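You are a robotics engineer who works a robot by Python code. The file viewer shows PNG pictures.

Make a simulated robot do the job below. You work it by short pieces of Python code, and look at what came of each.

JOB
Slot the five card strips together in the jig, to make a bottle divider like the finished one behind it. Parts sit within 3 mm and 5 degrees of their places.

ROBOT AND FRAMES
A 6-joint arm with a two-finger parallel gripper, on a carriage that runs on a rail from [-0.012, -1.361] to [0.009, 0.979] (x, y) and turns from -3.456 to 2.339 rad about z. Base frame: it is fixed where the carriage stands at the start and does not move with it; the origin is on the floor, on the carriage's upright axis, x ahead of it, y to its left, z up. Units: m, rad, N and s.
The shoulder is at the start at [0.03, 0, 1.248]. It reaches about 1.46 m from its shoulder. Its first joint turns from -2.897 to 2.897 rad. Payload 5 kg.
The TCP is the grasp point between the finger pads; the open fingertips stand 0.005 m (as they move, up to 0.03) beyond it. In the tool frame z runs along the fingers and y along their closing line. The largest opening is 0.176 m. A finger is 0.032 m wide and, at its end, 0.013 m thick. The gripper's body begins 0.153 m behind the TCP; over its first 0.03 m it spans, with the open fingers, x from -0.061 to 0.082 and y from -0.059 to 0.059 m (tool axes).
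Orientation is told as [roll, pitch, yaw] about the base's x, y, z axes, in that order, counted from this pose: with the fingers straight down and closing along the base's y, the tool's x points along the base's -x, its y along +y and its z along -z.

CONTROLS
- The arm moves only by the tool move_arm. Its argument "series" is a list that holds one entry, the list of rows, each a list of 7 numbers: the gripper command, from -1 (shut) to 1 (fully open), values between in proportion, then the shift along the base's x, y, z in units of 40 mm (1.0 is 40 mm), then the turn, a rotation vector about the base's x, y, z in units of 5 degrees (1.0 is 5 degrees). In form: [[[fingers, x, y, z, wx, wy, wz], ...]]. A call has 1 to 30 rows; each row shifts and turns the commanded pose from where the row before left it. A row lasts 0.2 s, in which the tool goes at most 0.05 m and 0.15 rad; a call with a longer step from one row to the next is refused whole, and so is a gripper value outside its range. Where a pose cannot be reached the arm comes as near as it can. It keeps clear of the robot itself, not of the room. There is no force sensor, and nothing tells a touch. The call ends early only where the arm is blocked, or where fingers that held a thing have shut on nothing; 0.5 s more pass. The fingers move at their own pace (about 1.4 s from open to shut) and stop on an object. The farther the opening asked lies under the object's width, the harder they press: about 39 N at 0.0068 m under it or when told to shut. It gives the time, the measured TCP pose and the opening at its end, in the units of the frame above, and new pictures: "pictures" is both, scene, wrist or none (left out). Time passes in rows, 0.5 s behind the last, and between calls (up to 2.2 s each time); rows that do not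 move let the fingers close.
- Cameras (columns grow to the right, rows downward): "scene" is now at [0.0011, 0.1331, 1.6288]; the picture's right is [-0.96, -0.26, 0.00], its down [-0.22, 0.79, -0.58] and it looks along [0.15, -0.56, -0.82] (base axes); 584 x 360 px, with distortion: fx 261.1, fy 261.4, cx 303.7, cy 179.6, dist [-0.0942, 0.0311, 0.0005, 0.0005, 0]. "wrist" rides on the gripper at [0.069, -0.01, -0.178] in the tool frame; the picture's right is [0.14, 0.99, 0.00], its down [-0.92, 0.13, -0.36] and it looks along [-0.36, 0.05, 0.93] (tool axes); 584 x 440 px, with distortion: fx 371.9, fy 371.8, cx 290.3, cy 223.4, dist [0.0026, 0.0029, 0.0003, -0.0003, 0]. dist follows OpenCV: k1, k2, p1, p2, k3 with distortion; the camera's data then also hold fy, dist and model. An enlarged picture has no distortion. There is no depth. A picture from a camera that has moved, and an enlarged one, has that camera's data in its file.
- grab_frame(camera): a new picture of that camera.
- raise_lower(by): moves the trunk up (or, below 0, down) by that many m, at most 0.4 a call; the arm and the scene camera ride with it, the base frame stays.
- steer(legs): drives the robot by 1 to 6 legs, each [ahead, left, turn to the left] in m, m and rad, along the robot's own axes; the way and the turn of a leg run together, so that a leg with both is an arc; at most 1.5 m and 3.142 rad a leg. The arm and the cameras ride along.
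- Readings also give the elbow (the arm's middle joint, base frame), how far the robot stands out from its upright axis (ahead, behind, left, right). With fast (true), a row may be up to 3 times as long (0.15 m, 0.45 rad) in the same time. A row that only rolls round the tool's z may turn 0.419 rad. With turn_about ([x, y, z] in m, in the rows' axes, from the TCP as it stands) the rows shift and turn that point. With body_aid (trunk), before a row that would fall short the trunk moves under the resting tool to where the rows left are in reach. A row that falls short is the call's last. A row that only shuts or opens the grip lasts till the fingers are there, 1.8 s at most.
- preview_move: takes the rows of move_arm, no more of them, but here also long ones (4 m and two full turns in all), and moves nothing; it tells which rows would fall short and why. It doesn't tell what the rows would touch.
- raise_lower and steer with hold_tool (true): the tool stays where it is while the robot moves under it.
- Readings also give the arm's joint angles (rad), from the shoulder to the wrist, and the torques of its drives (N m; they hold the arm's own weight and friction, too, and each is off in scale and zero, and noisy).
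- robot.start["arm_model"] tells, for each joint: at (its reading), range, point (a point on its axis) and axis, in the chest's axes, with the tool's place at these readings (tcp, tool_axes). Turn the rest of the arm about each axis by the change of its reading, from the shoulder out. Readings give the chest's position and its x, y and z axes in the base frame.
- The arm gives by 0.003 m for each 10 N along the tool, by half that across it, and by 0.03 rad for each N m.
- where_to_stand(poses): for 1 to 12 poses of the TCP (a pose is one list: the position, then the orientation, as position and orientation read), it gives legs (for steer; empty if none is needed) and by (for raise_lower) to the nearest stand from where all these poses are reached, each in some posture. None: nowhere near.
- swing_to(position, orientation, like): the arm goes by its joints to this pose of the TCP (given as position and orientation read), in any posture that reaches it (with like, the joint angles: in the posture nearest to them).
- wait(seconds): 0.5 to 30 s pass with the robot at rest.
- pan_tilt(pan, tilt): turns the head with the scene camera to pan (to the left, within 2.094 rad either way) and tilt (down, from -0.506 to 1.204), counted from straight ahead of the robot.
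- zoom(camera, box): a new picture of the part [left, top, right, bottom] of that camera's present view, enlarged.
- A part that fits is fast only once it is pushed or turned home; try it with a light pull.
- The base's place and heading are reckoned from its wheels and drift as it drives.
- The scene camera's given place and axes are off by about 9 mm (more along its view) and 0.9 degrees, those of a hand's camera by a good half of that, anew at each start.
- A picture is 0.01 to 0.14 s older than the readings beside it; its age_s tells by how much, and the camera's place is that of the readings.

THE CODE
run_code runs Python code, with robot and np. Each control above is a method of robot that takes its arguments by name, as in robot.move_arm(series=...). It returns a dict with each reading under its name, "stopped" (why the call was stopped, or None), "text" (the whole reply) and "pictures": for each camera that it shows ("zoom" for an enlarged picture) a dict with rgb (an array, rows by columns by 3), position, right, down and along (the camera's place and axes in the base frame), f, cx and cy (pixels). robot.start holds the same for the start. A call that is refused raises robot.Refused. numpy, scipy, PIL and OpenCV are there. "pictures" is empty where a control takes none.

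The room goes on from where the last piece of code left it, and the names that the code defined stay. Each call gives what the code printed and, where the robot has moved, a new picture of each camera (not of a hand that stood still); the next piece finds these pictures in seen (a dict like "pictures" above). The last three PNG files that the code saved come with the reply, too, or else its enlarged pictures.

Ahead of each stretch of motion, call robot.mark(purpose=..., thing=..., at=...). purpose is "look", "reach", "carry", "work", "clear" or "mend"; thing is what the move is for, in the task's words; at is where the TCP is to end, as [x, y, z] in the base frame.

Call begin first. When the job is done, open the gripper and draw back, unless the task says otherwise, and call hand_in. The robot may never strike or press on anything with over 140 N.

Request:
begin()

```text
The code runs in /workdir/runs/start0.
time: 0.0
position: [0.0069, -0.6552, 1.1352]
orientation: [0.0, 0.0, -0.001]
finger_gap: 0.1758
joint angles: [1.607, 0.461, 0.0, 2.016, 0.0, 0.665, -1.607]
joint torques: [5.84, -47.8, -0.91, -13.74, 0.09, 0.27, 0.55]
elbow: [0.0198, -0.3311, 1.812]
trunk travel left (down, up): [-0.215, 0.135]
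robot x, y, heading: [-0.0004, -0.0006, -0.002]
stands out: [0.247, 0.247, 1.211, 1.592]
chest position: [-0.0005, 0.0003, 1.2486]
chest axes: [[1.0, 0.0, 0.0], [0.0, 1.0, 0.0], [0.0, 0.0, 1.0]]
head pan, tilt: [-1.304, 0.956]
at 0 s; pictures: scene, wrist
```

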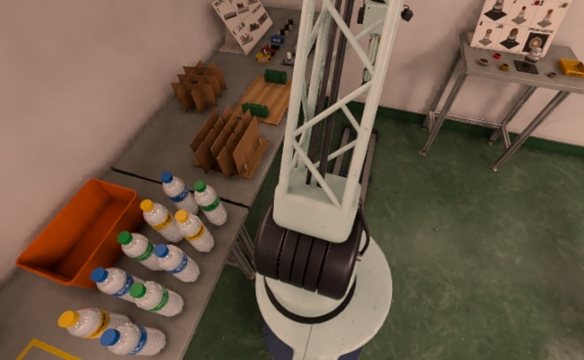

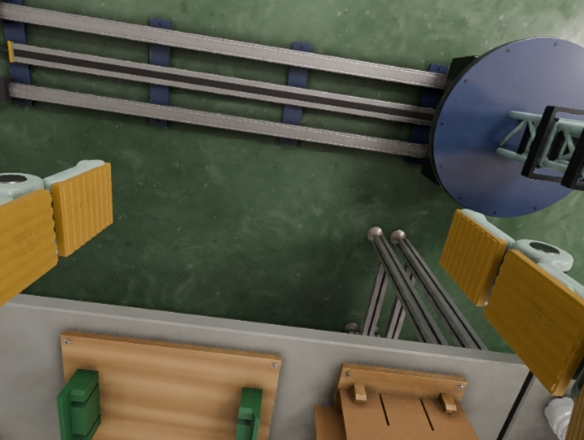

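```python
import pprint
s=robot.start
for k,v in s.items():
    if k=='pictures':
        for c,p in v.items():
            print(c,{a:(b if a!='rgb' else b.shape) for a,b in p.items()})
    else: print(k, v)
from PIL import Image
z=robot.zoom(camera='scene',box=[160,50,310,190])
print(z['text'])
Image.fromarray(z['pictures']['zoom']['rgb']).save('z1.png')
```

```text
stopped None
text time: 0.0
position: [0.0069, -0.6552, 1.1352]
orientation: [0.0, 0.0, -0.001]
finger_gap: 0.1758
joint angles: [1.607, 0.461, 0.0, 2.016, 0.0, 0.665, -1.607]
joint torques: [5.84, -47.8, -0.91, -13.74, 0.09, 0.27, 0.55]
elbow: [0.0198, -0.3311, 1.812]
trunk travel left (down, up): [-0.215, 0.135]
robot x, y, heading: [-0.0004, -0.0006, -0.002]
stands out: [0.247, 0.247, 1.211, 1.592]
chest position: [-0.0005, 0.0003, 1.2486]
chest axes: [[1.0, 0.0, 0.0], [0.0, 1.0, 0.0], [0.0, 0.0, 1.0]]
head pan, tilt: [-1.304, 0.956]
time 0.0
position [0.0069, -0.6552, 1.1352]
orientation [0.0, 0.0, -0.001]
finger_gap 0.1758
joint angles [1.607, 0.461, 0.0, 2.016, 0.0, 0.665, -1.607]
joint torques [5.84, -47.8, -0.91, -13.74, 0.09, 0.27, 0.55]
elbow [0.0198, -0.3311, 1.812]
trunk travel left (down, up) [-0.215, 0.135]
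robot x, y, heading [-0.0004, -0.0006, -0.002]
stands out [0.247, 0.247, 1.211, 1.592]
chest position [-0.0005, 0.0003, 1.2486]
chest axes [[1.0, 0.0, 0.0], [0.0, 1.0, 0.0], [0.0, 0.0, 1.0]]
head pan, tilt [-1.304, 0.956]
scene {'position': array([1.1000e-03, 1.3310e-01, 1.6288e+00]), 'right': array([-0.9646, -0.2639,  0.    ]), 'down': array([-0.2155,  0.7879, -0.5769]), 'along': array([ 0.1522, -0.5564, -0.8168]), 'f': 261.1, 'cx': 303.7, 'cy': 179.6, 'fy': 261.4, 'dist': array([-0.0942,  0.0311,  0.0005,  0.0005,  0.    ]), 'model': 'radial', 'age_s': 0.12, 'rgb': (360, 584, 3)}
wrist {'position': array([-0.0639, -0.662 ,  1.3133]), 'right': array([-1.383e-01,  9.904e-01, -9.000e-04]), 'down': array([0.9227, 0.1293, 0.3631]), 'along': array([ 0.3597,  0.0493, -0.9318]), 'f': 371.9, 'cx': 290.3, 'cy': 223.4, 'fy': 371.8, 'dist': array([ 0.0026,  0.0029,  0.0003, -0.0003,  0.    ]), 'model': 'radial', 'age_s': 0.108, 'rgb': (440, 584, 3)}
arm_model {'at': [1.6071, 0.46042, 0.0, 2.01568, -0.00017, 0.66549, -1.60692], 'range': [[-2.86234, 2.86234], [-1.46608, 2.05949], [0.0, 0.0], [0.03491, 2.56563], [-2.86234, 2.86234], [-2.00713, 2.00713], [-3.00197, 3.00197]], 'point': [[0.03, 0.0, -0.178], [0.03, 0.0, 0.0], [0.0269, -0.0865, 0.1746], [0.0181, -0.3287, 0.562], [0.0134, -0.457, 0.4714], [0.0063, -0.6543, 0.2197], [0.0063, -0.6543, 0.1497]], 'axis': [[0.0, 0.0, -1.0], [0.9993, -0.0362, 0.0], [0.0, 0.0, 0.0], [0.9993, -0.0362, 0.0], [-0.0224, -0.6171, -0.7866], [0.9993, -0.0361, -0.0001], [-0.0001, -0.0001, -1.0]], 'slides': [False, False, False, False, False, False, False], 'tcp': [0.0062, -0.6544, -0.1133], 'tool_axes': [[-1.0, 0.0, 0.0001], [0.0, 1.0, -0.0001], [-0.0001, -0.0001, -1.0]]}
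2.45 times; it has an f, cx and cy of its own
at 0 s; pictures: z1.png
```

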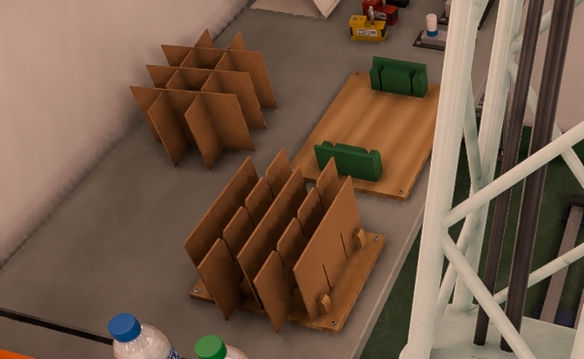

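```python
def Z(cam,box,name,sc=2):
    z=robot.zoom(camera=cam,box=box)['pictures']['zoom']
    im=Image.fromarray(z['rgb']); 
    if sc!=1: im=im.resize((im.width*sc,im.height*sc),Image.LANCZOS)
    im.save(name); 
    return z
za=Z('scene',[180,100,290,185],'za.png')
zb=Z('scene',[220,60,310,130],'zb.png')
zc=Z('scene',[160,52,240,120],'zc.png')
for z in (za,zb,zc): print({a:(b if a!='rgb' else b.shape) for a,b in z.items()})
```

```text
{'position': array([1.1000e-03, 1.3310e-01, 1.6288e+00]), 'right': array([-0.9646, -0.2639,  0.    ]), 'down': array([-0.2155,  0.7879, -0.5769]), 'along': array([ 0.1522, -0.5564, -0.8168]), 'f': 1073.1, 'cx': 581.9, 'cy': 336.6, 'age_s': 0.12, 'rgb': (359, 584, 3)}
{'position': array([1.1000e-03, 1.3310e-01, 1.6288e+00]), 'right': array([-0.9646, -0.2639,  0.    ]), 'down': array([-0.2155,  0.7879, -0.5769]), 'along': array([ 0.1522, -0.5564, -0.8168]), 'f': 1279.7, 'cx': 487.3, 'cy': 602.8, 'age_s': 0.12, 'rgb': (359, 584, 3)}
{'position': array([1.1000e-03, 1.3310e-01, 1.6288e+00]), 'right': array([-0.9646, -0.2639,  0.    ]), 'down': array([-0.2155,  0.7879, -0.5769]), 'along': array([ 0.1522, -0.5564, -0.8168]), 'f': 1276.6, 'cx': 817.7, 'cy': 653.6, 'age_s': 0.12, 'rgb': (359, 584, 3)}
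at 0 s; pictures: za.png, zb.png, zc.png
```

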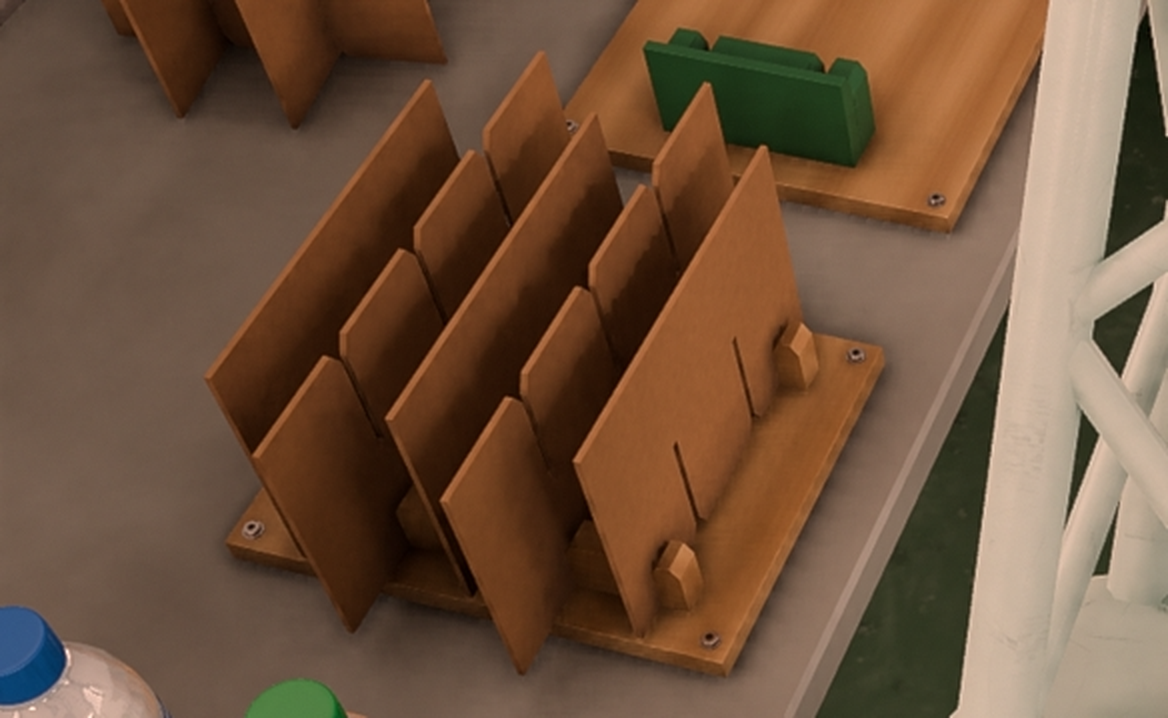

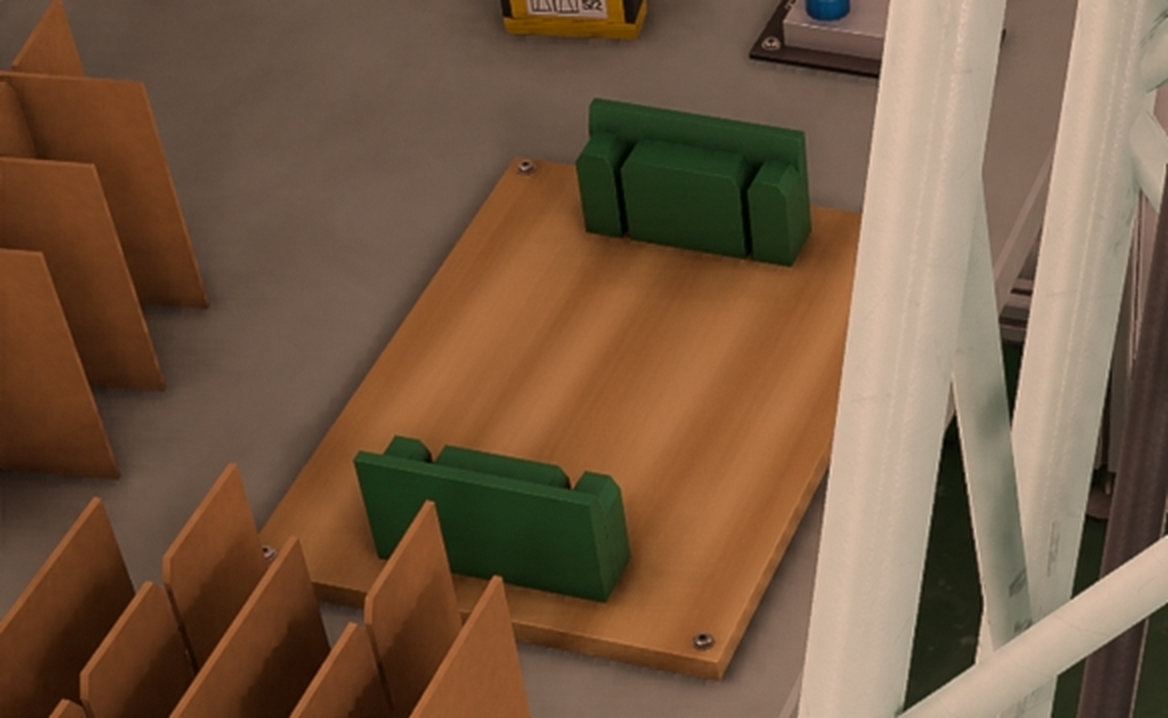

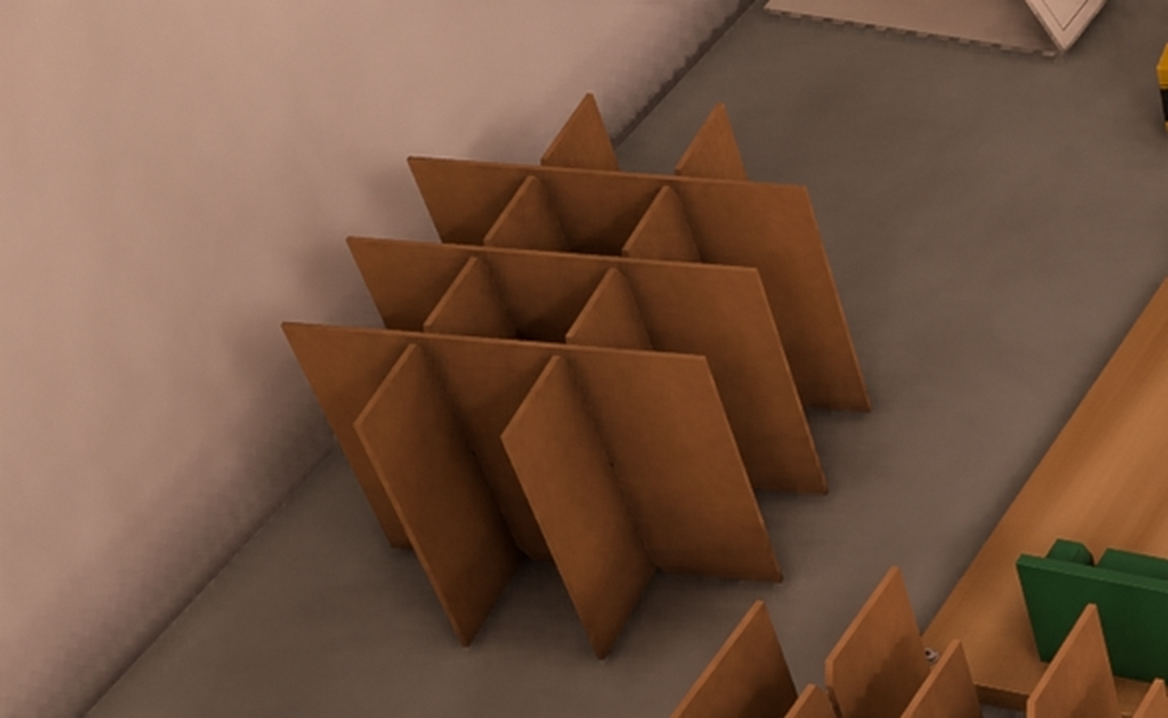

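```python
wa=Z('wrist',[300,330,480,440],'wa.png')
wb=Z('wrist',[40,300,300,440],'wb.png')
for z in (wa,wb): print({a:(b if a!='rgb' else b.shape) for a,b in z.items()})
```

```text
{'position': array([-0.0639, -0.662 ,  1.3133]), 'right': array([-1.383e-01,  9.904e-01, -9.000e-04]), 'down': array([0.9227, 0.1293, 0.3631]), 'along': array([ 0.3597,  0.0493, -0.9318]), 'f': 1207.9, 'cx': -31.7, 'cy': -284.6, 'age_s': 0.108, 'rgb': (443, 584, 3)}
{'position': array([-0.0639, -0.662 ,  1.3133]), 'right': array([-1.383e-01,  9.904e-01, -9.000e-04]), 'down': array([0.9227, 0.1293, 0.3631]), 'along': array([ 0.3597,  0.0493, -0.9318]), 'f': 837.5, 'cx': 562.0, 'cy': -61.6, 'age_s': 0.108, 'rgb': (443, 584, 3)}
at 0 s; pictures: wa.png, wb.png
```

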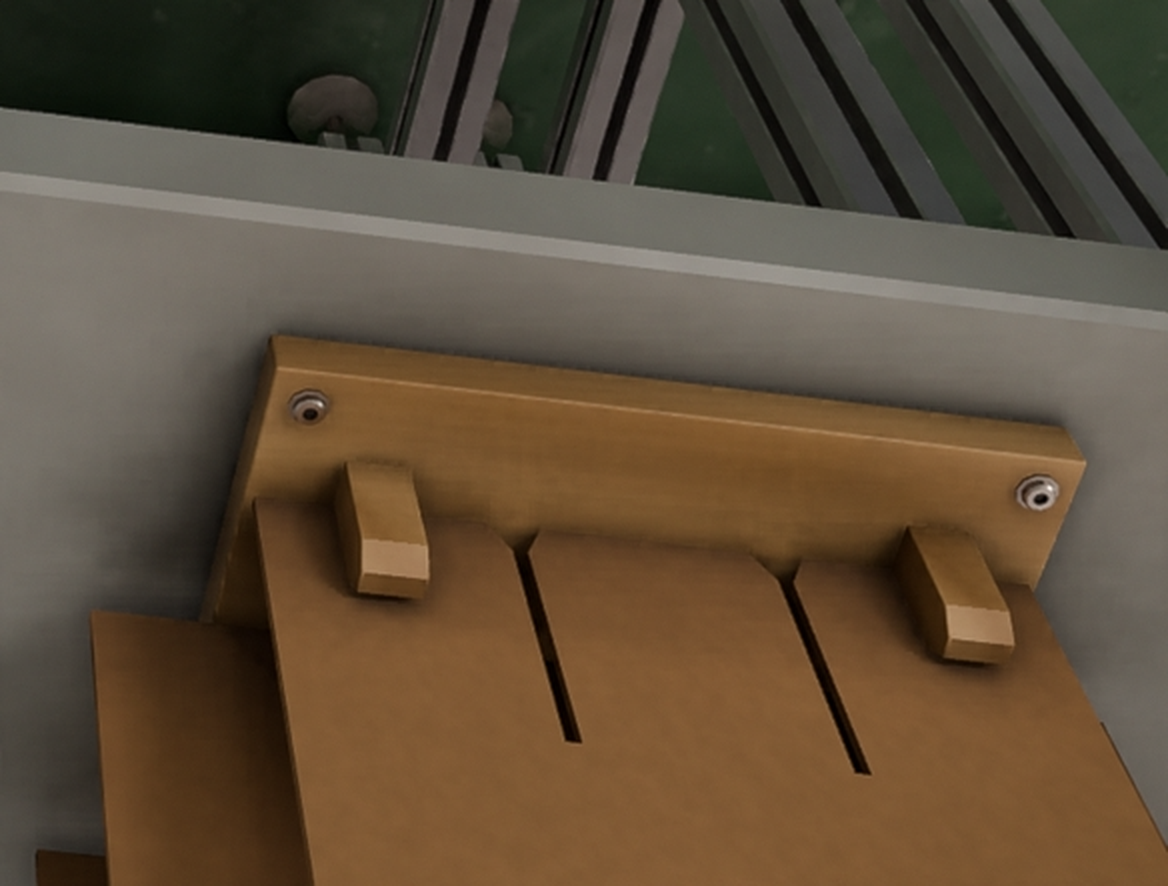

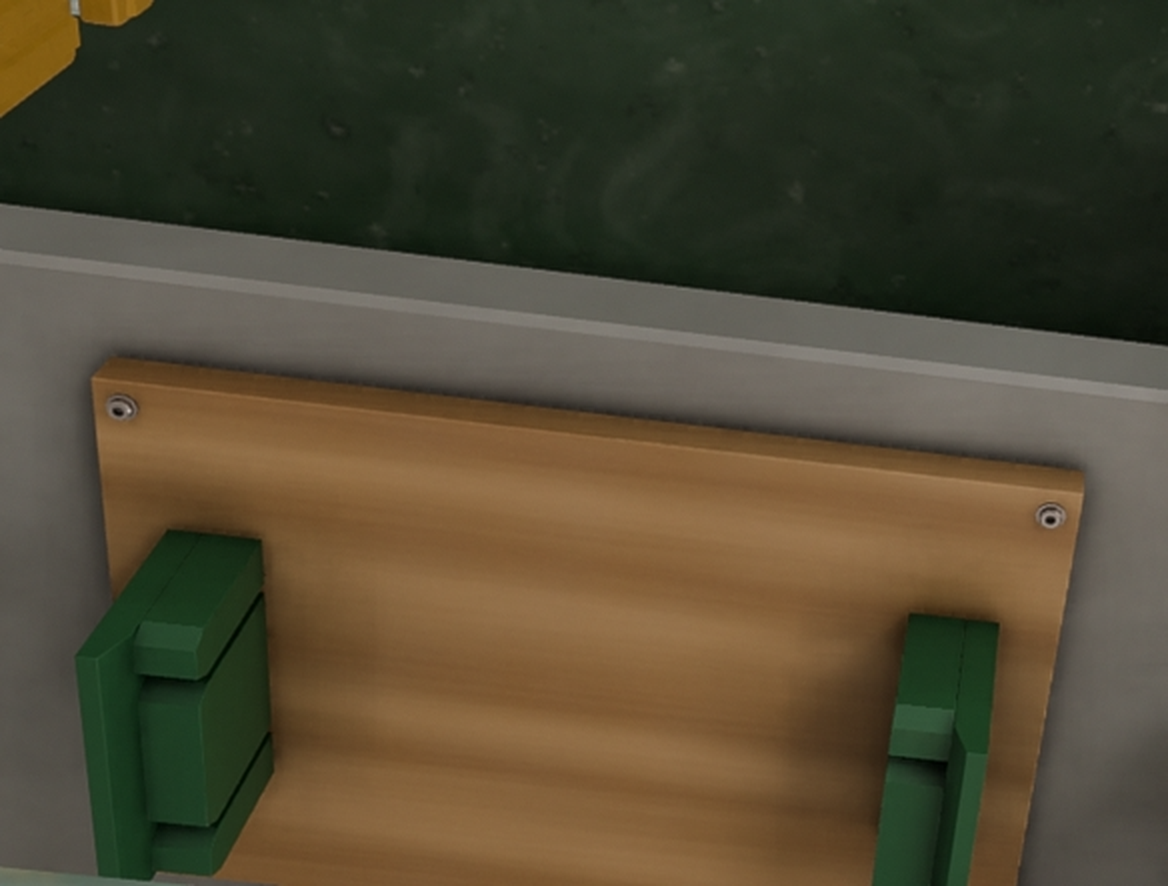

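```python
import cv2
def ray(p,u,v,sc=1):
    u=(u+0.5)/sc-0.5; v=(v+0.5)/sc-0.5
    fx=p['f']; fy=p.get('fy',fx)
    if 'dist' in p and p['dist'] is not None:
        K=np.array([[fx,0,p['cx']],[0,fy,p['cy']],[0,0,1]])
        x,y=cv2.undistortPoints(np.array([[[u,v]]],float),K,np.array(p['dist']))[0,0]
    else:
        x=(u-p['cx'])/fx; y=(v-p['cy'])/fy
    d=x*np.array(p['right'])+y*np.array(p['down'])+np.array(p['along'])
    return np.array(p['position']),d/np.linalg.norm(d)
def tri(rays):
    A=np.zeros((3,3));b=np.zeros(3)
    for o,d in rays:
        M=np.eye(3)-np.outer(d,d);A+=M;b+=M@o
    X=np.linalg.solve(A,b)
    return X,[float(np.linalg.norm((np.eye(3)-np.outer(d,d))@(X-o))) for o,d in rays]
def onz(r,z):
    o,d=r; return o+d*(z-o[2])/d[2]
np.set_printoptions(precision=4,suppress=True)
print('rack screw -y',tri([ray(za,855,354,2),ray(wa,309,408,2)]))
print('rack screw +y',tri([ray(za,710,638,2),ray(wa,1039,495,2)]))
print('slot end -y',tri([ray(za,735,339,2),ray(wa,573,741,2)]))
print('slot end +y',tri([ray(za,676,443,2),ray(wa,863,773,2)]))
print('jig screw +y',tri([ray(zb,703,639,2),ray(wb,1050,517,2)]))
print('jig green corner',tri([ray(zb,607,601,2),ray(wb,998,623,2)]))
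print('jig green corner far',tri([ray(zb,793,265,2),ray(wb,261,540,2)]))
print('jig green top far',tri([ray(zb,804,131,2),ray(wb,77,657,2)]))
print('jig green top near',tri([ray(zb,592,504,2),ray(wb,988,753,2)]))
```

```text
rack screw -y (array([ 0.3331, -0.5207,  0.8764]), [0.0008398434724964511, 0.0008398434724965378])
rack screw +y (array([ 0.3359, -0.3456,  0.8755]), [0.0010722612441798035, 0.001072261244179906])
slot end -y (array([ 0.3627, -0.4656,  0.9335]), [0.0007551451563902661, 0.0007551451563902678])
slot end +y (array([ 0.3637, -0.4014,  0.9333]), [0.0010999546255146674, 0.0010999546255147522])
jig screw +y (array([ 0.3302, -0.6321,  0.8785]), [0.000288897765042493, 0.00028889776504257273])
jig green corner (array([ 0.3779, -0.644 ,  0.8781]), [0.0003805004311668379, 0.0003805004311667112])
jig green corner far (array([ 0.3705, -0.8858,  0.8838]), [0.00028670515053802427, 0.0002867051505378748])
jig green top far (array([ 0.3712, -0.9154,  0.9355]), [0.0007360129895116153, 0.000736012989511447])
jig green top near (array([ 0.3776, -0.6435,  0.9304]), [0.0007257158211731006, 0.0007257158211730645])
at 0 s; pictures: none, as the robot has not moved
```

```python
# height of strip: front strip +y end bottom (637,636), top (577,462)
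b=onz(ray(za,640,636,2),0.875);print(b)
for z in (0.985,0.99,0.995,1.0):
    print(z,onz(ray(za,578,462,2),z),onz(ray(za,765,147,2),z))
H=0.992
for n,(a,b) in {'S1':((578,462),(765,147)),'L1':((444,499),(709,83)),'S2':((389,417),(595,115)),'L2':((256,456),(542,52)),'S3':((208,377),(428,80))}.items():
    A=onz(ray(za,*a,2),H);B=onz(ray(za,*b,2),H);print(n,A,B,np.linalg.norm(A-B),(A+B)/2)
for n,a in {'farslotL':(627,237),'farslotR':(749,257),'board':(517,158),'b2':(722,661)}.items(): print(n,onz(ray(zb,*a,2),0.879))
for a in [(283,323),(705,356),(347,237),(757,268),(409,157),(807,187),(357,426),(503,435),(590,94),(722,104)]: print('model',onz(ray(zc,*a,2),0.981))
```

```text
[ 0.3671 -0.3395  0.875 ]
0.985 [ 0.3713 -0.3431  0.985 ] [ 0.3678 -0.535   0.985 ]
0.99 [ 0.3684 -0.3394  0.99  ] [ 0.3649 -0.5298  0.99  ]
0.995 [ 0.3656 -0.3357  0.995 ] [ 0.3621 -0.5246  0.995 ]
1.0 [ 0.3627 -0.332   1.    ] [ 0.3592 -0.5194  1.    ]
S1 [ 0.3673 -0.3379  0.992 ] [ 0.3638 -0.5277  0.992 ] 0.1898392587837161 [ 0.3655 -0.4328  0.992 ]
L1 [ 0.4093 -0.3069  0.992 ] [ 0.4038 -0.561   0.992 ] 0.25416500350703597 [ 0.4066 -0.434   0.992 ]
S2 [ 0.4494 -0.3398  0.992 ] [ 0.4445 -0.5275  0.992 ] 0.1877542310611447 [ 0.4469 -0.4336  0.992 ]
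L2 [ 0.4901 -0.3075  0.992 ] [ 0.4856 -0.561   0.992 ] 0.25352544652937736 [ 0.4879 -0.4342  0.992 ]
S3 [ 0.5297 -0.3401  0.992 ] [ 0.527  -0.5295  0.992 ] 0.18936244600999944 [ 0.5283 -0.4348  0.992 ]
farslotL [ 0.4585 -0.893   0.879 ]
farslotR [ 0.3958 -0.8933  0.879 ]
board [ 0.5346 -0.9412  0.879 ]
b2 [ 0.3182 -0.6212  0.879 ]
model [ 0.8147 -0.6522  0.981 ]
model [ 0.63   -0.6784  0.981 ]
model [ 0.8232 -0.7161  0.981 ]
model [ 0.6379 -0.7424  0.981 ]
model [ 0.8305 -0.7798  0.981 ]
model [ 0.6447 -0.8055  0.981 ]
model [ 0.7456 -0.5973  0.981 ]
model [ 0.6847 -0.6077  0.981 ]
model [ 0.7769 -0.8493  0.981 ]
model [ 0.7134 -0.8578  0.981 ]
at 0 s; pictures: none, as the robot has not moved
```

```python
import time, pickle
def mosaic(cam,box=None,k=4):
    W,Hh=(584,440) if cam=='wrist' else (584,360)
    if box is None: box=[0,0,W,Hh]
    tw,th=W/k,Hh/k
    nx=max(1,int(np.ceil((box[2]-box[0]-tw)/(tw*0.88)))+1); ny=max(1,int(np.ceil((box[3]-box[1]-th)/(th*0.88)))+1)
    tiles=[]
    for y in np.linspace(box[1],max(box[1],box[3]-th),ny):
        for x in np.linspace(box[0],max(box[0],box[2]-tw),nx):
            x=min(x,W-tw);y=min(y,Hh-th)
            tiles.append(robot.zoom(camera=cam,box=[int(round(x)),int(round(y)),int(round(x+tw)),int(round(y+th))])['pictures']['zoom'])
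    F=(371.9 if cam=='wrist' else 261.1)*k
    xs=[];ys=[]
    for t in tiles:
        h,w=t['rgb'].shape[:2]
        xs+=[(0-t['cx'])/t['f'],(w-1-t['cx'])/t['f']];ys+=[(0-t['cy'])/t['f'],(h-1-t['cy'])/t['f']]
    cx=float(np.round(-min(xs)*F));cy=float(np.round(-min(ys)*F));OW=int((max(xs)-min(xs))*F);OH=int((max(ys)-min(ys))*F)
    acc=np.zeros((OH,OW,3),np.float32);wt=np.zeros((OH,OW),np.float32)
    for t in tiles:
        h,w=t['rgb'].shape[:2];s=F/t['f']
        M=np.array([[s,0,cx-s*t['cx']],[0,s,cy-s*t['cy']]])
        m=np.minimum.outer(np.minimum(np.arange(h),np.arange(h)[::-1]),np.minimum(np.arange(w),np.arange(w)[::-1])).astype(np.float32)
        m=np.clip(m-1,0,30)
        mm=cv2.warpAffine(m,M,(OW,OH))
        acc+=cv2.warpAffine(t['rgb'].astype(np.float32),M,(OW,OH),flags=cv2.INTER_CUBIC,borderMode=cv2.BORDER_REPLICATE)*mm[...,None];wt+=mm
    rgb=np.clip(acc/np.maximum(wt,1e-6)[...,None],0,255).astype(np.uint8)
    t=tiles[0]
    return dict(rgb=rgb,f=F,cx=cx,cy=cy,position=t['position'],right=t['right'],down=t['down'],along=t['along'],cam=cam)
V={}
t0=time.time()
V['w0']=mosaic('wrist',k=3)
V['s0']=mosaic('scene',[165,55,305,185],k=6)
print(time.time()-t0)
Image.fromarray(V['w0']['rgb']).save('w0.png');Image.fromarray(V['s0']['rgb']).save('s0.png')
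g=robot.grab_frame(camera='wrist');print(g['text'],g.keys())
print(robot.where_to_stand(poses=[[0.365,-0.433,0.97,0,0,-1.57],[0.53,-0.433,1.12,0,0,-1.57],[0.43,-0.84,0.97,0,0,0],[0.40,-0.78,1.12,0,0,-1.57]])['text'])
```

```text
24.4164936542511
taken dict_keys(['stopped', 'text', 'taken', 'pictures'])
legs: [[-0.0006, -0.0684, 0.0]]
by: 0.0
at 0 s; pictures: scene, wrist, w0.png, s0.png
```

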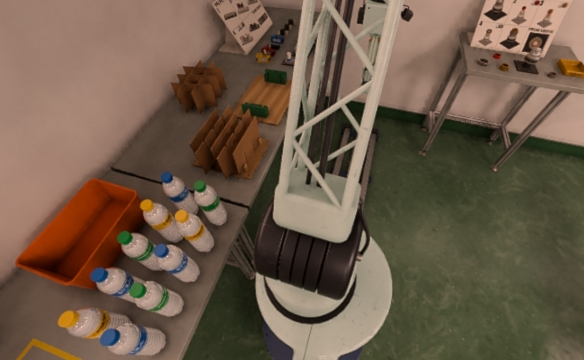

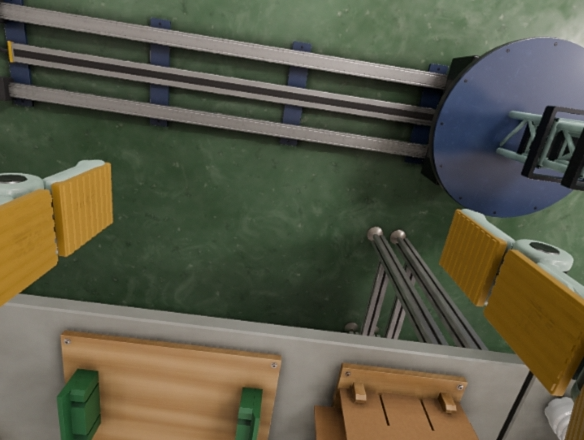

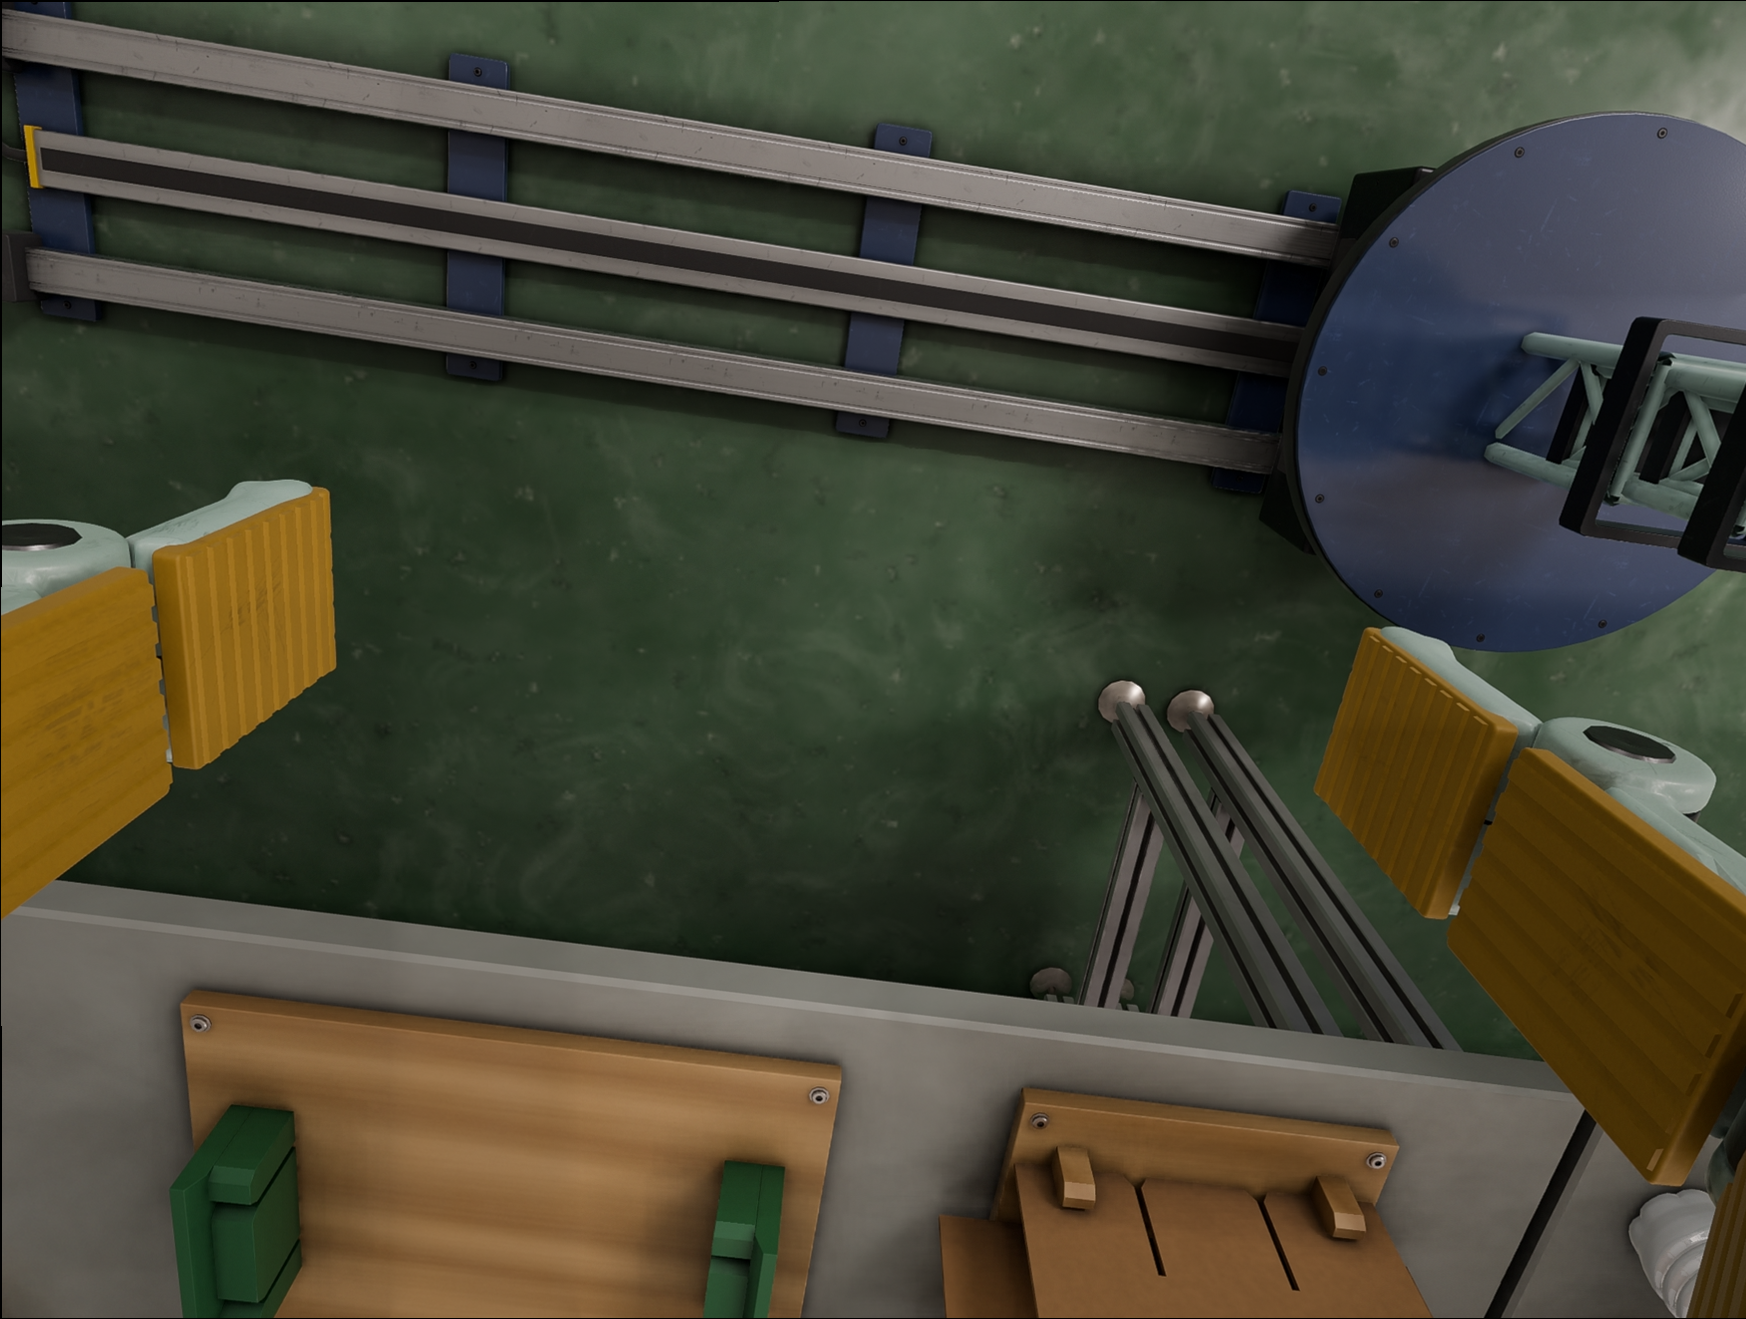

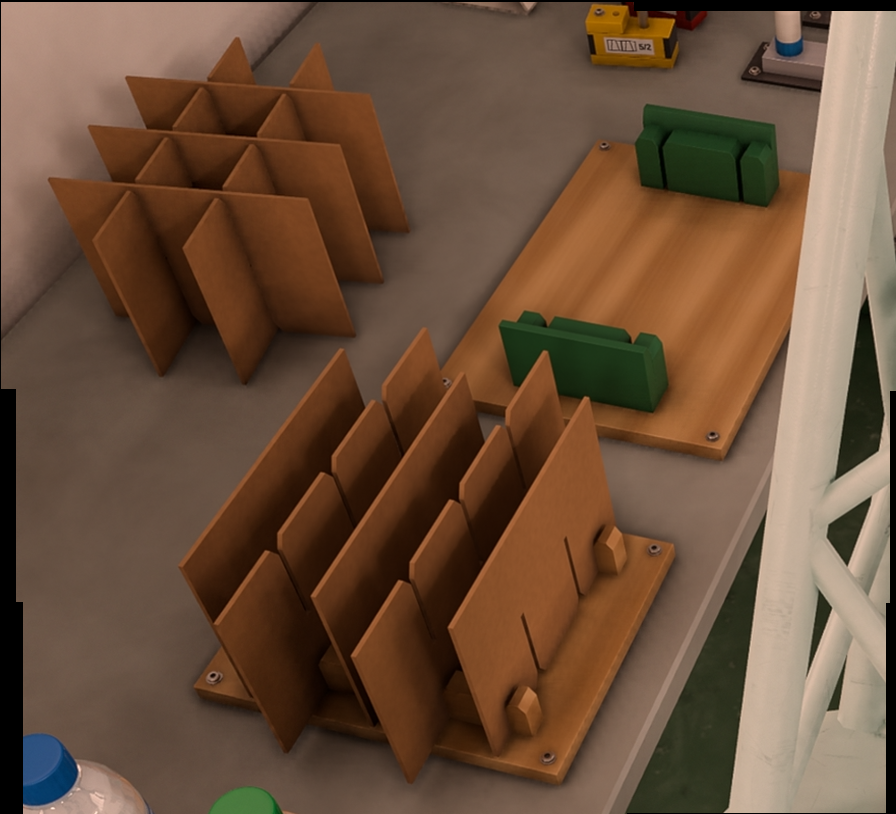

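```python
P0=np.array(robot.start['position'])
for p in [[0.365,-0.433,0.97,0,0,-1.57],[0.53,-0.433,1.12,0,0,-1.57],[0.43,-0.84,0.97,0,0,0],[0.43,-0.84,1.12,0,0,0],[0.40,-0.78,1.12,0,0,-1.57],[0.365,-0.433,0.97,0,0,1.57]]:
    print(p,robot.where_to_stand(poses=[p])['text'].replace('\n',' '))
    d=(np.array(p[:3])-P0)/0.04
    print('   ',robot.preview_move(series=[[[1,*d.tolist(),0,0,float(np.degrees(p[5])/5)]]])['text'])
```

```text
[0.365, -0.433, 0.97, 0, 0, -1.57] legs: [] by: 0.0
    every row is in reach
[0.53, -0.433, 1.12, 0, 0, -1.57] legs: [] by: 0.0
    every row is in reach
[0.43, -0.84, 0.97, 0, 0, 0] legs: [[-0.0006, -0.0684, 0.0]] by: 0.0
    every row is in reach
[0.43, -0.84, 1.12, 0, 0, 0] legs: [[-0.0006, -0.0684, 0.0]] by: 0.0
    every row is in reach
[0.4, -0.78, 1.12, 0, 0, -1.57] legs: [] by: 0.0
    every row is in reach
[0.365, -0.433, 0.97, 0, 0, 1.57] legs: [] by: 0.0
    every row is in reach
at 0 s; pictures: scene, wrist
```

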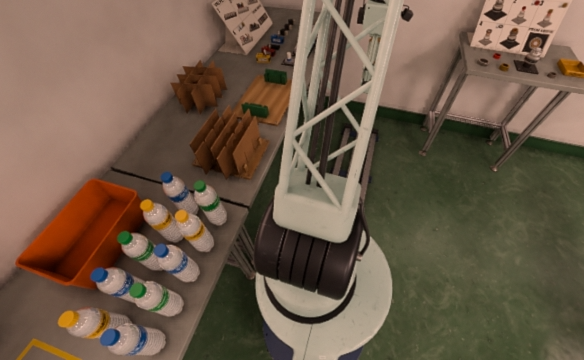

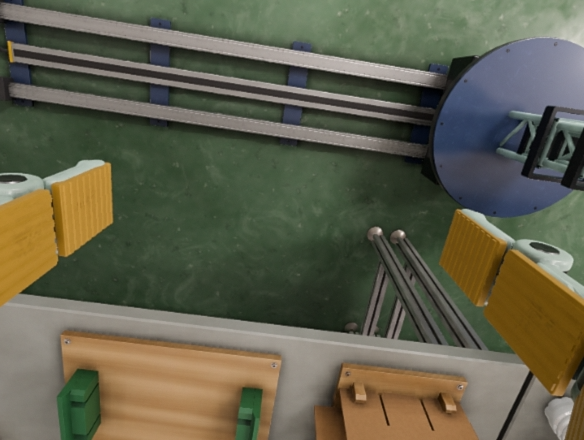

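```python
robot.mark(purpose='look',thing='jig and card strips',at=[0.007,-0.655,1.135])
r=robot.steer(legs=[[0,0,-1.2]],hold_tool=True)
print(r['text'])
r=robot.pan_tilt(pan=0.0,tilt=0.8)
print(r['text'])
print({a:(b if a!='rgb' else b.shape) for a,b in r['pictures']['scene'].items()})
```

```text
time: 10.0
position: [0.0113, -0.6537, 1.1356]
orientation: [0.002, -0.003, 0.003]
finger_gap: 0.1758
joint angles: [0.379, 0.429, 0.0, 2.077, 0.005, 0.635, -1.58]
joint torques: [6.21, -44.82, -0.4, -14.36, 0.06, 0.42, 0.51]
elbow: [0.0112, -0.3392, 1.8197]
trunk travel left (down, up): [-0.215, 0.135]
robot x, y, heading: [-0.0005, -0.0013, -1.192]
stands out: [1.524, 1.171, 0.581, 0.725]
chest position: [-0.0006, 0.0002, 1.2486]
chest axes: [[0.3693, -0.9293, 0.0], [0.9293, 0.3693, 0.0001], [-0.0001, -0.0001, 1.0]]
head pan, tilt: [-1.304, 0.956]
time: 11.9
position: [0.0114, -0.6536, 1.1357]
orientation: [0.002, -0.003, 0.003]
finger_gap: 0.1758
joint angles: [0.38, 0.429, 0.0, 2.077, 0.005, 0.635, -1.58]
joint torques: [6.09, -45.52, -0.61, -13.48, 0.02, 0.34, 0.48]
elbow: [0.0112, -0.3392, 1.8197]
trunk travel left (down, up): [-0.215, 0.135]
robot x, y, heading: [-0.0005, -0.0013, -1.192]
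stands out: [1.524, 1.171, 0.581, 0.725]
chest position: [-0.0005, 0.0003, 1.2486]
chest axes: [[0.3693, -0.9293, 0.0], [0.9293, 0.3693, 0.0], [0.0, 0.0, 1.0]]
head pan, tilt: [0.0, 0.801]
{'position': array([0.2208, 0.0129, 1.6419]), 'right': array([-0.9296, -0.3686,  0.    ]), 'down': array([-0.2646,  0.6673, -0.6962]), 'along': array([ 0.2566, -0.6472, -0.7178]), 'f': 261.1, 'cx': 303.7, 'cy': 179.6, 'fy': 261.4, 'dist': array([-0.0942,  0.0311,  0.0005,  0.0005,  0.    ]), 'model': 'radial', 'age_s': 0.13, 'rgb': (360, 584, 3)}
at 12 s; pictures: scene, wrist
```

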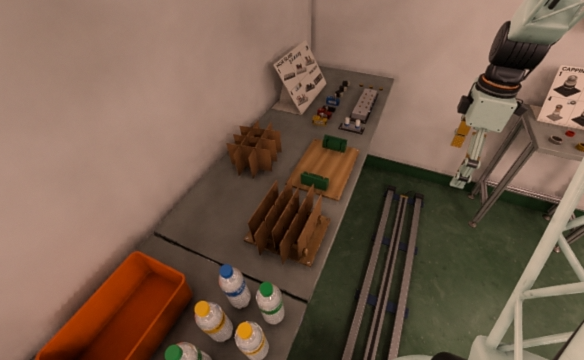

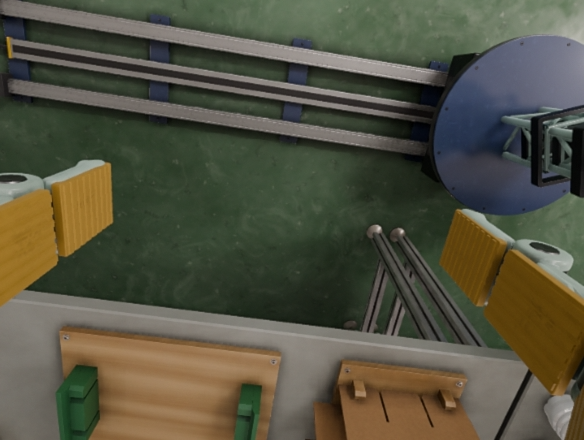

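```python
from scipy.spatial.transform import Rotation as Rot
R0=np.diag([-1.,1.,-1.])
def Rtool(o): return Rot.from_euler('xyz',o).as_matrix()@R0
def Rcam(p): return np.array([p['right'],p['down'],p['along']]).T
LOG=[]
def keep(r):
    global last
    last={k:v for k,v in r.items() if k not in('pictures',)}; LOG.append(last); return r
keep(r)
def snap(name,cam,box=None,k=3,save=True):
    m=mosaic(cam,box,k); m['read']=last; V[name]=m
    if save: Image.fromarray(m['rgb']).save(name+'.png')
    return m
V['w0']['read']={k:v for k,v in robot.start.items() if k!='pictures'}
snap('w1','wrist',save=False); snap('s1','scene',[235,125,370,272],k=6)
for n in ('w0','w1'):
    m=V[n];Rt=Rtool(m['read']['orientation'])
    print(n,m['position'],Rt.T@(m['position']-np.array(m['read']['position'])));print(Rt.T@Rcam(m))
print(repr(last['position']),repr(last['orientation']),repr(last['joint angles']))
```

```text
w0 [-0.0639 -0.662   1.3133] [ 0.0708 -0.0069 -0.1781]
[[ 0.1393 -0.9226 -0.3597]
 [ 0.9903  0.1302  0.0497]
 [ 0.0009 -0.3631  0.9318]]
w1 [-0.0593 -0.664   1.3131] [ 0.0702 -0.0098 -0.1776]
[[ 0.1379 -0.9233 -0.3586]
 [ 0.9905  0.1286  0.0501]
 [-0.     -0.362   0.9322]]
[0.0114, -0.6536, 1.1357] [0.002, -0.003, 0.003] [0.38, 0.429, 0.0, 2.077, 0.005, 0.635, -1.58]
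at 12 s; pictures: s1.png
```

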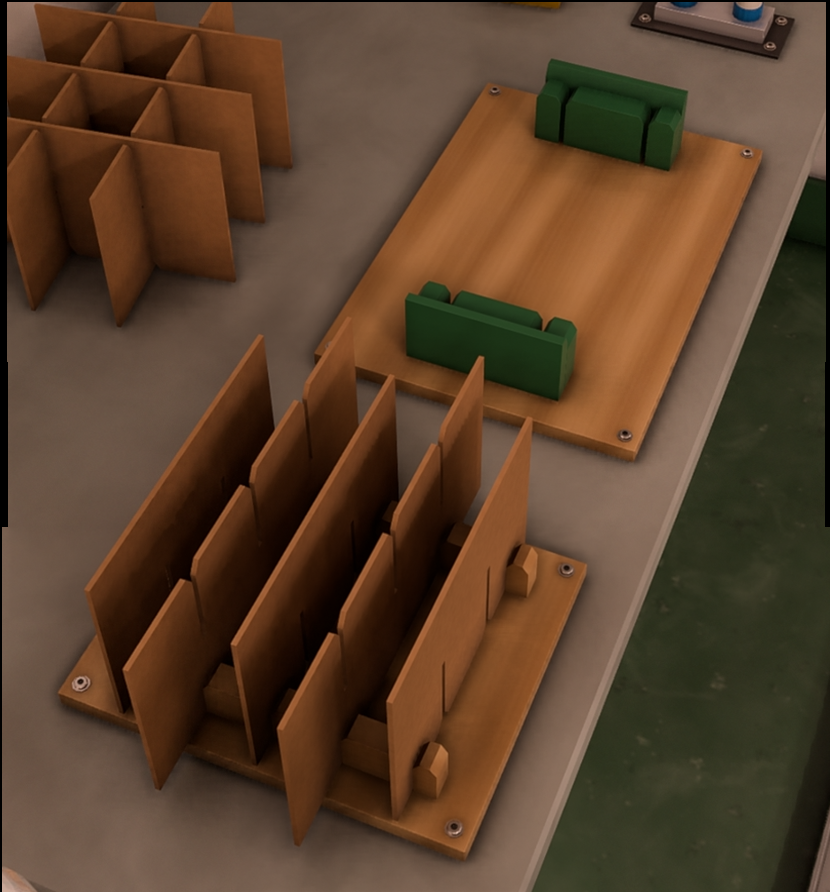

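```python
cmd=np.array(last['position']+last['orientation'],float)   # running commanded pose
gap_now=0.176
def G(gap): return float(np.clip(gap/0.088-1,-1,1))
def prof(n,ramp):
    w=np.array([min(1,(i+0.7)/ramp,(n-i-0.3)/ramp) for i in range(n)]); return np.concatenate([[0],np.cumsum(w)/w.sum()])
def plan(way,gap=None,v=0.045,w=0.135,blend=0.03,ramp=2.0):
    pts=[cmd.copy()]+[np.array(p,float) for p in way]
    dense=[pts[0]]
    for i in range(1,len(pts)-1):
        a,b,c=pts[i-1],pts[i],pts[i+1]
        la=np.linalg.norm((a-b)[:3]);lc=np.linalg.norm((c-b)[:3])
        p0=b+(a-b)*min(0.5,blend/la);p2=b+(c-b)*min(0.5,blend/lc)
        for t in np.linspace(0,1,12): dense.append((1-t)**2*p0+2*t*(1-t)*b+t*t*p2)
    dense.append(pts[-1]);dense=np.array(dense)
    dd=np.diff(dense,axis=0)
    cost=np.concatenate([[0],np.cumsum(np.maximum(np.linalg.norm(dd[:,:3],axis=1)/v,np.linalg.norm(dd[:,3:],axis=1)/w)+1e-9)])
    n=1
    while np.diff(prof(n,ramp)).max()*cost[-1]>1: n+=1
    s=prof(n,ramp)*cost[-1]
    P=np.array([np.interp(s,cost,dense[:,j]) for j in range(6)]).T
    g=gap_now if gap is None else gap
    rows=[]
    for a,b in zip(P[:-1],P[1:]):
        rv=(Rot.from_euler('xyz',b[3:])*Rot.from_euler('xyz',a[3:]).inv()).as_rotvec()
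        rows.append([G(g),*((b-a)[:3]/0.04).tolist(),*(np.degrees(rv)/5).tolist()])
    return rows,P[-1],g
def show(r):
    print('t',r['time'],'stopped',r['stopped'],'pos',r['position'],'ori',r['orientation'],'gap',r['finger_gap'])
    print('   cmd',cmd,' err',np.array(r['position']+r['orientation'])-cmd)
    print('   q',r['joint angles'],'tau',r['joint torques'],'chest',r['chest position'])
def go(way,gap=None,**k):
    global cmd,gap_now
    rows,end,g=plan(way,gap,**k)
    r=robot.move_arm(series=[rows]); cmd=end;gap_now=g
    keep(r); last['cmd']=cmd.copy(); print(len(rows),'rows'); show(r); return r
last['cmd']=cmd.copy()
robot.mark(purpose='reach',thing='long card strip (rear one in the rack)',at=[0.488,-0.434,0.992])
r=go([[0.30,-0.55,1.125,0,0,-0.9]],gap=0.176)
snap('w2','wrist');
m=V['w2'];Rt=Rtool(m['read']['orientation']);print(Rt.T@(m['position']-np.array(m['read']['position'])));print(Rt.T@Rcam(m))
```

```text
9 rows
t 14.1 stopped None pos [0.3001, -0.5502, 1.1238] ori [-0.012, 0.006, -0.902] gap 0.1758
   cmd [ 0.3   -0.55   1.125  0.    -0.    -0.9  ]  err [ 0.0001 -0.0002 -0.0012 -0.012   0.006  -0.002 ]
   q [-0.134, 0.414, 0.0, 2.147, -0.019, 0.586, -0.14] tau [5.2, -43.05, -0.06, -12.59, -0.5, 0.33, 0.92] chest [-0.0008, 0.0003, 1.2486]
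[ 0.0696 -0.0103 -0.1785]
[[ 0.1368 -0.9234 -0.3587]
 [ 0.9907  0.1267  0.0517]
 [-0.0023 -0.3624  0.932 ]]
at 14 s; pictures: scene, wrist, w2.png
```

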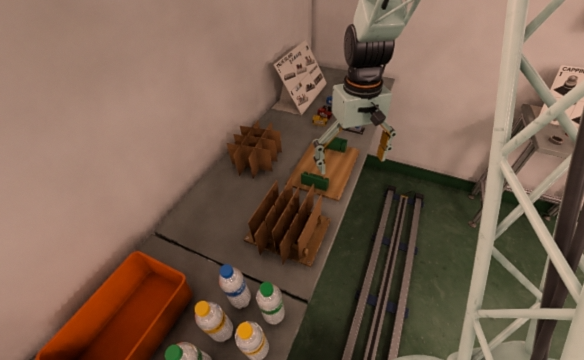

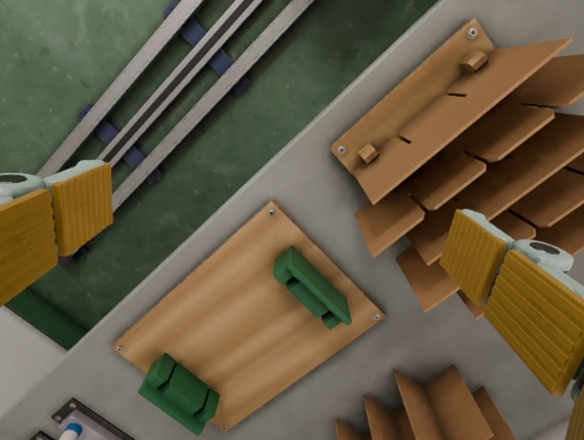

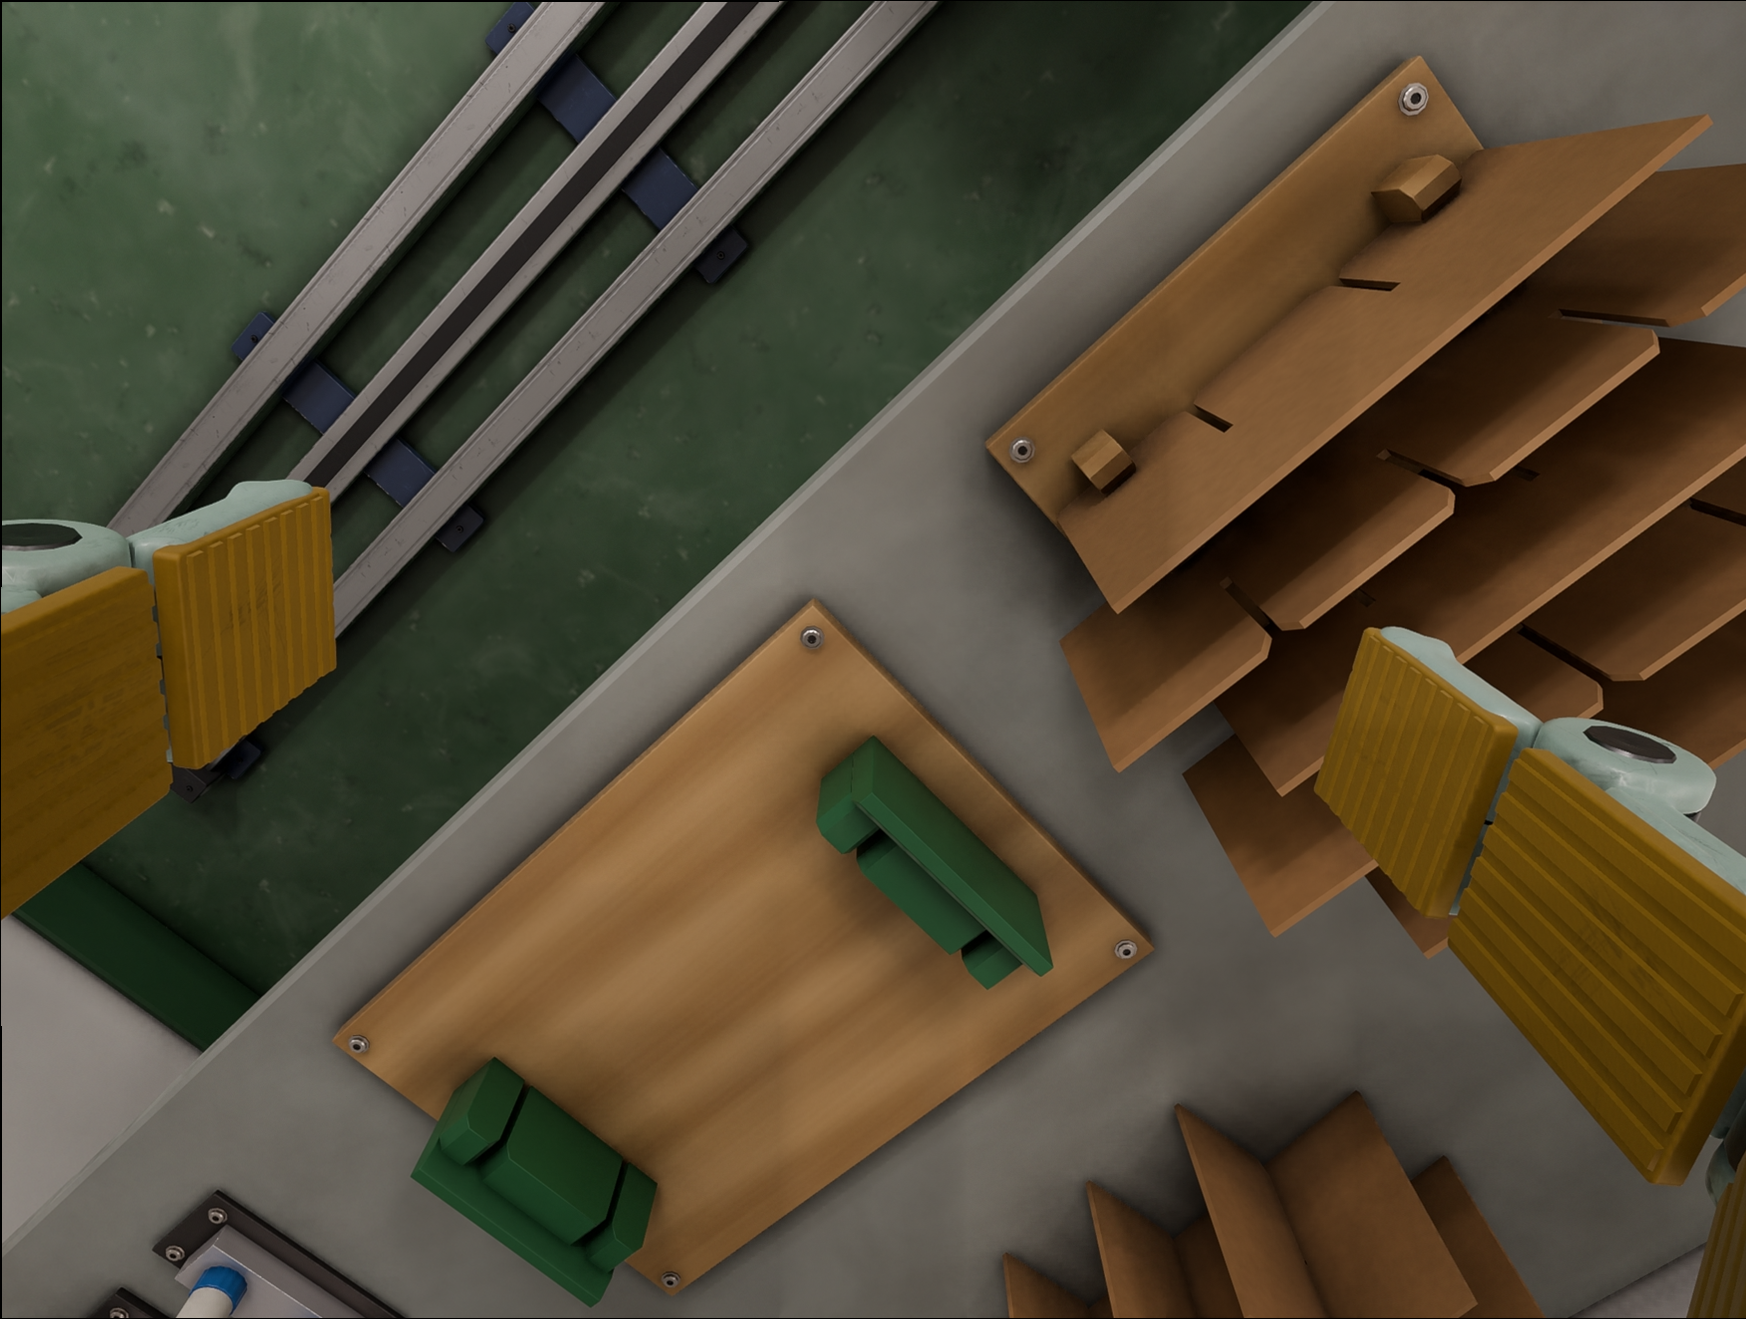

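```python
def cp(p): return np.concatenate([p['position'],p['right'],p['along']])
print(cp(V['w2']));print(cp(seen['wrist']))
for i in range(2):
    print(cp(robot.grab_frame(camera='wrist')['pictures']['wrist']))
z=Z('scene',[300,70,410,190],'g.png')
```

```text
[ 0.2512 -0.5015  1.3028  0.6924  0.7216 -0.0088  0.2507 -0.2519 -0.9347]
[ 0.2512 -0.5015  1.3028  0.6924  0.7216 -0.0088  0.2507 -0.2519 -0.9347]
[ 0.2512 -0.5015  1.3028  0.6924  0.7216 -0.0088  0.2507 -0.2519 -0.9347]
[ 0.2512 -0.5015  1.3028  0.6924  0.7216 -0.0088  0.2507 -0.2519 -0.9347]
at 14 s; pictures: g.png
```

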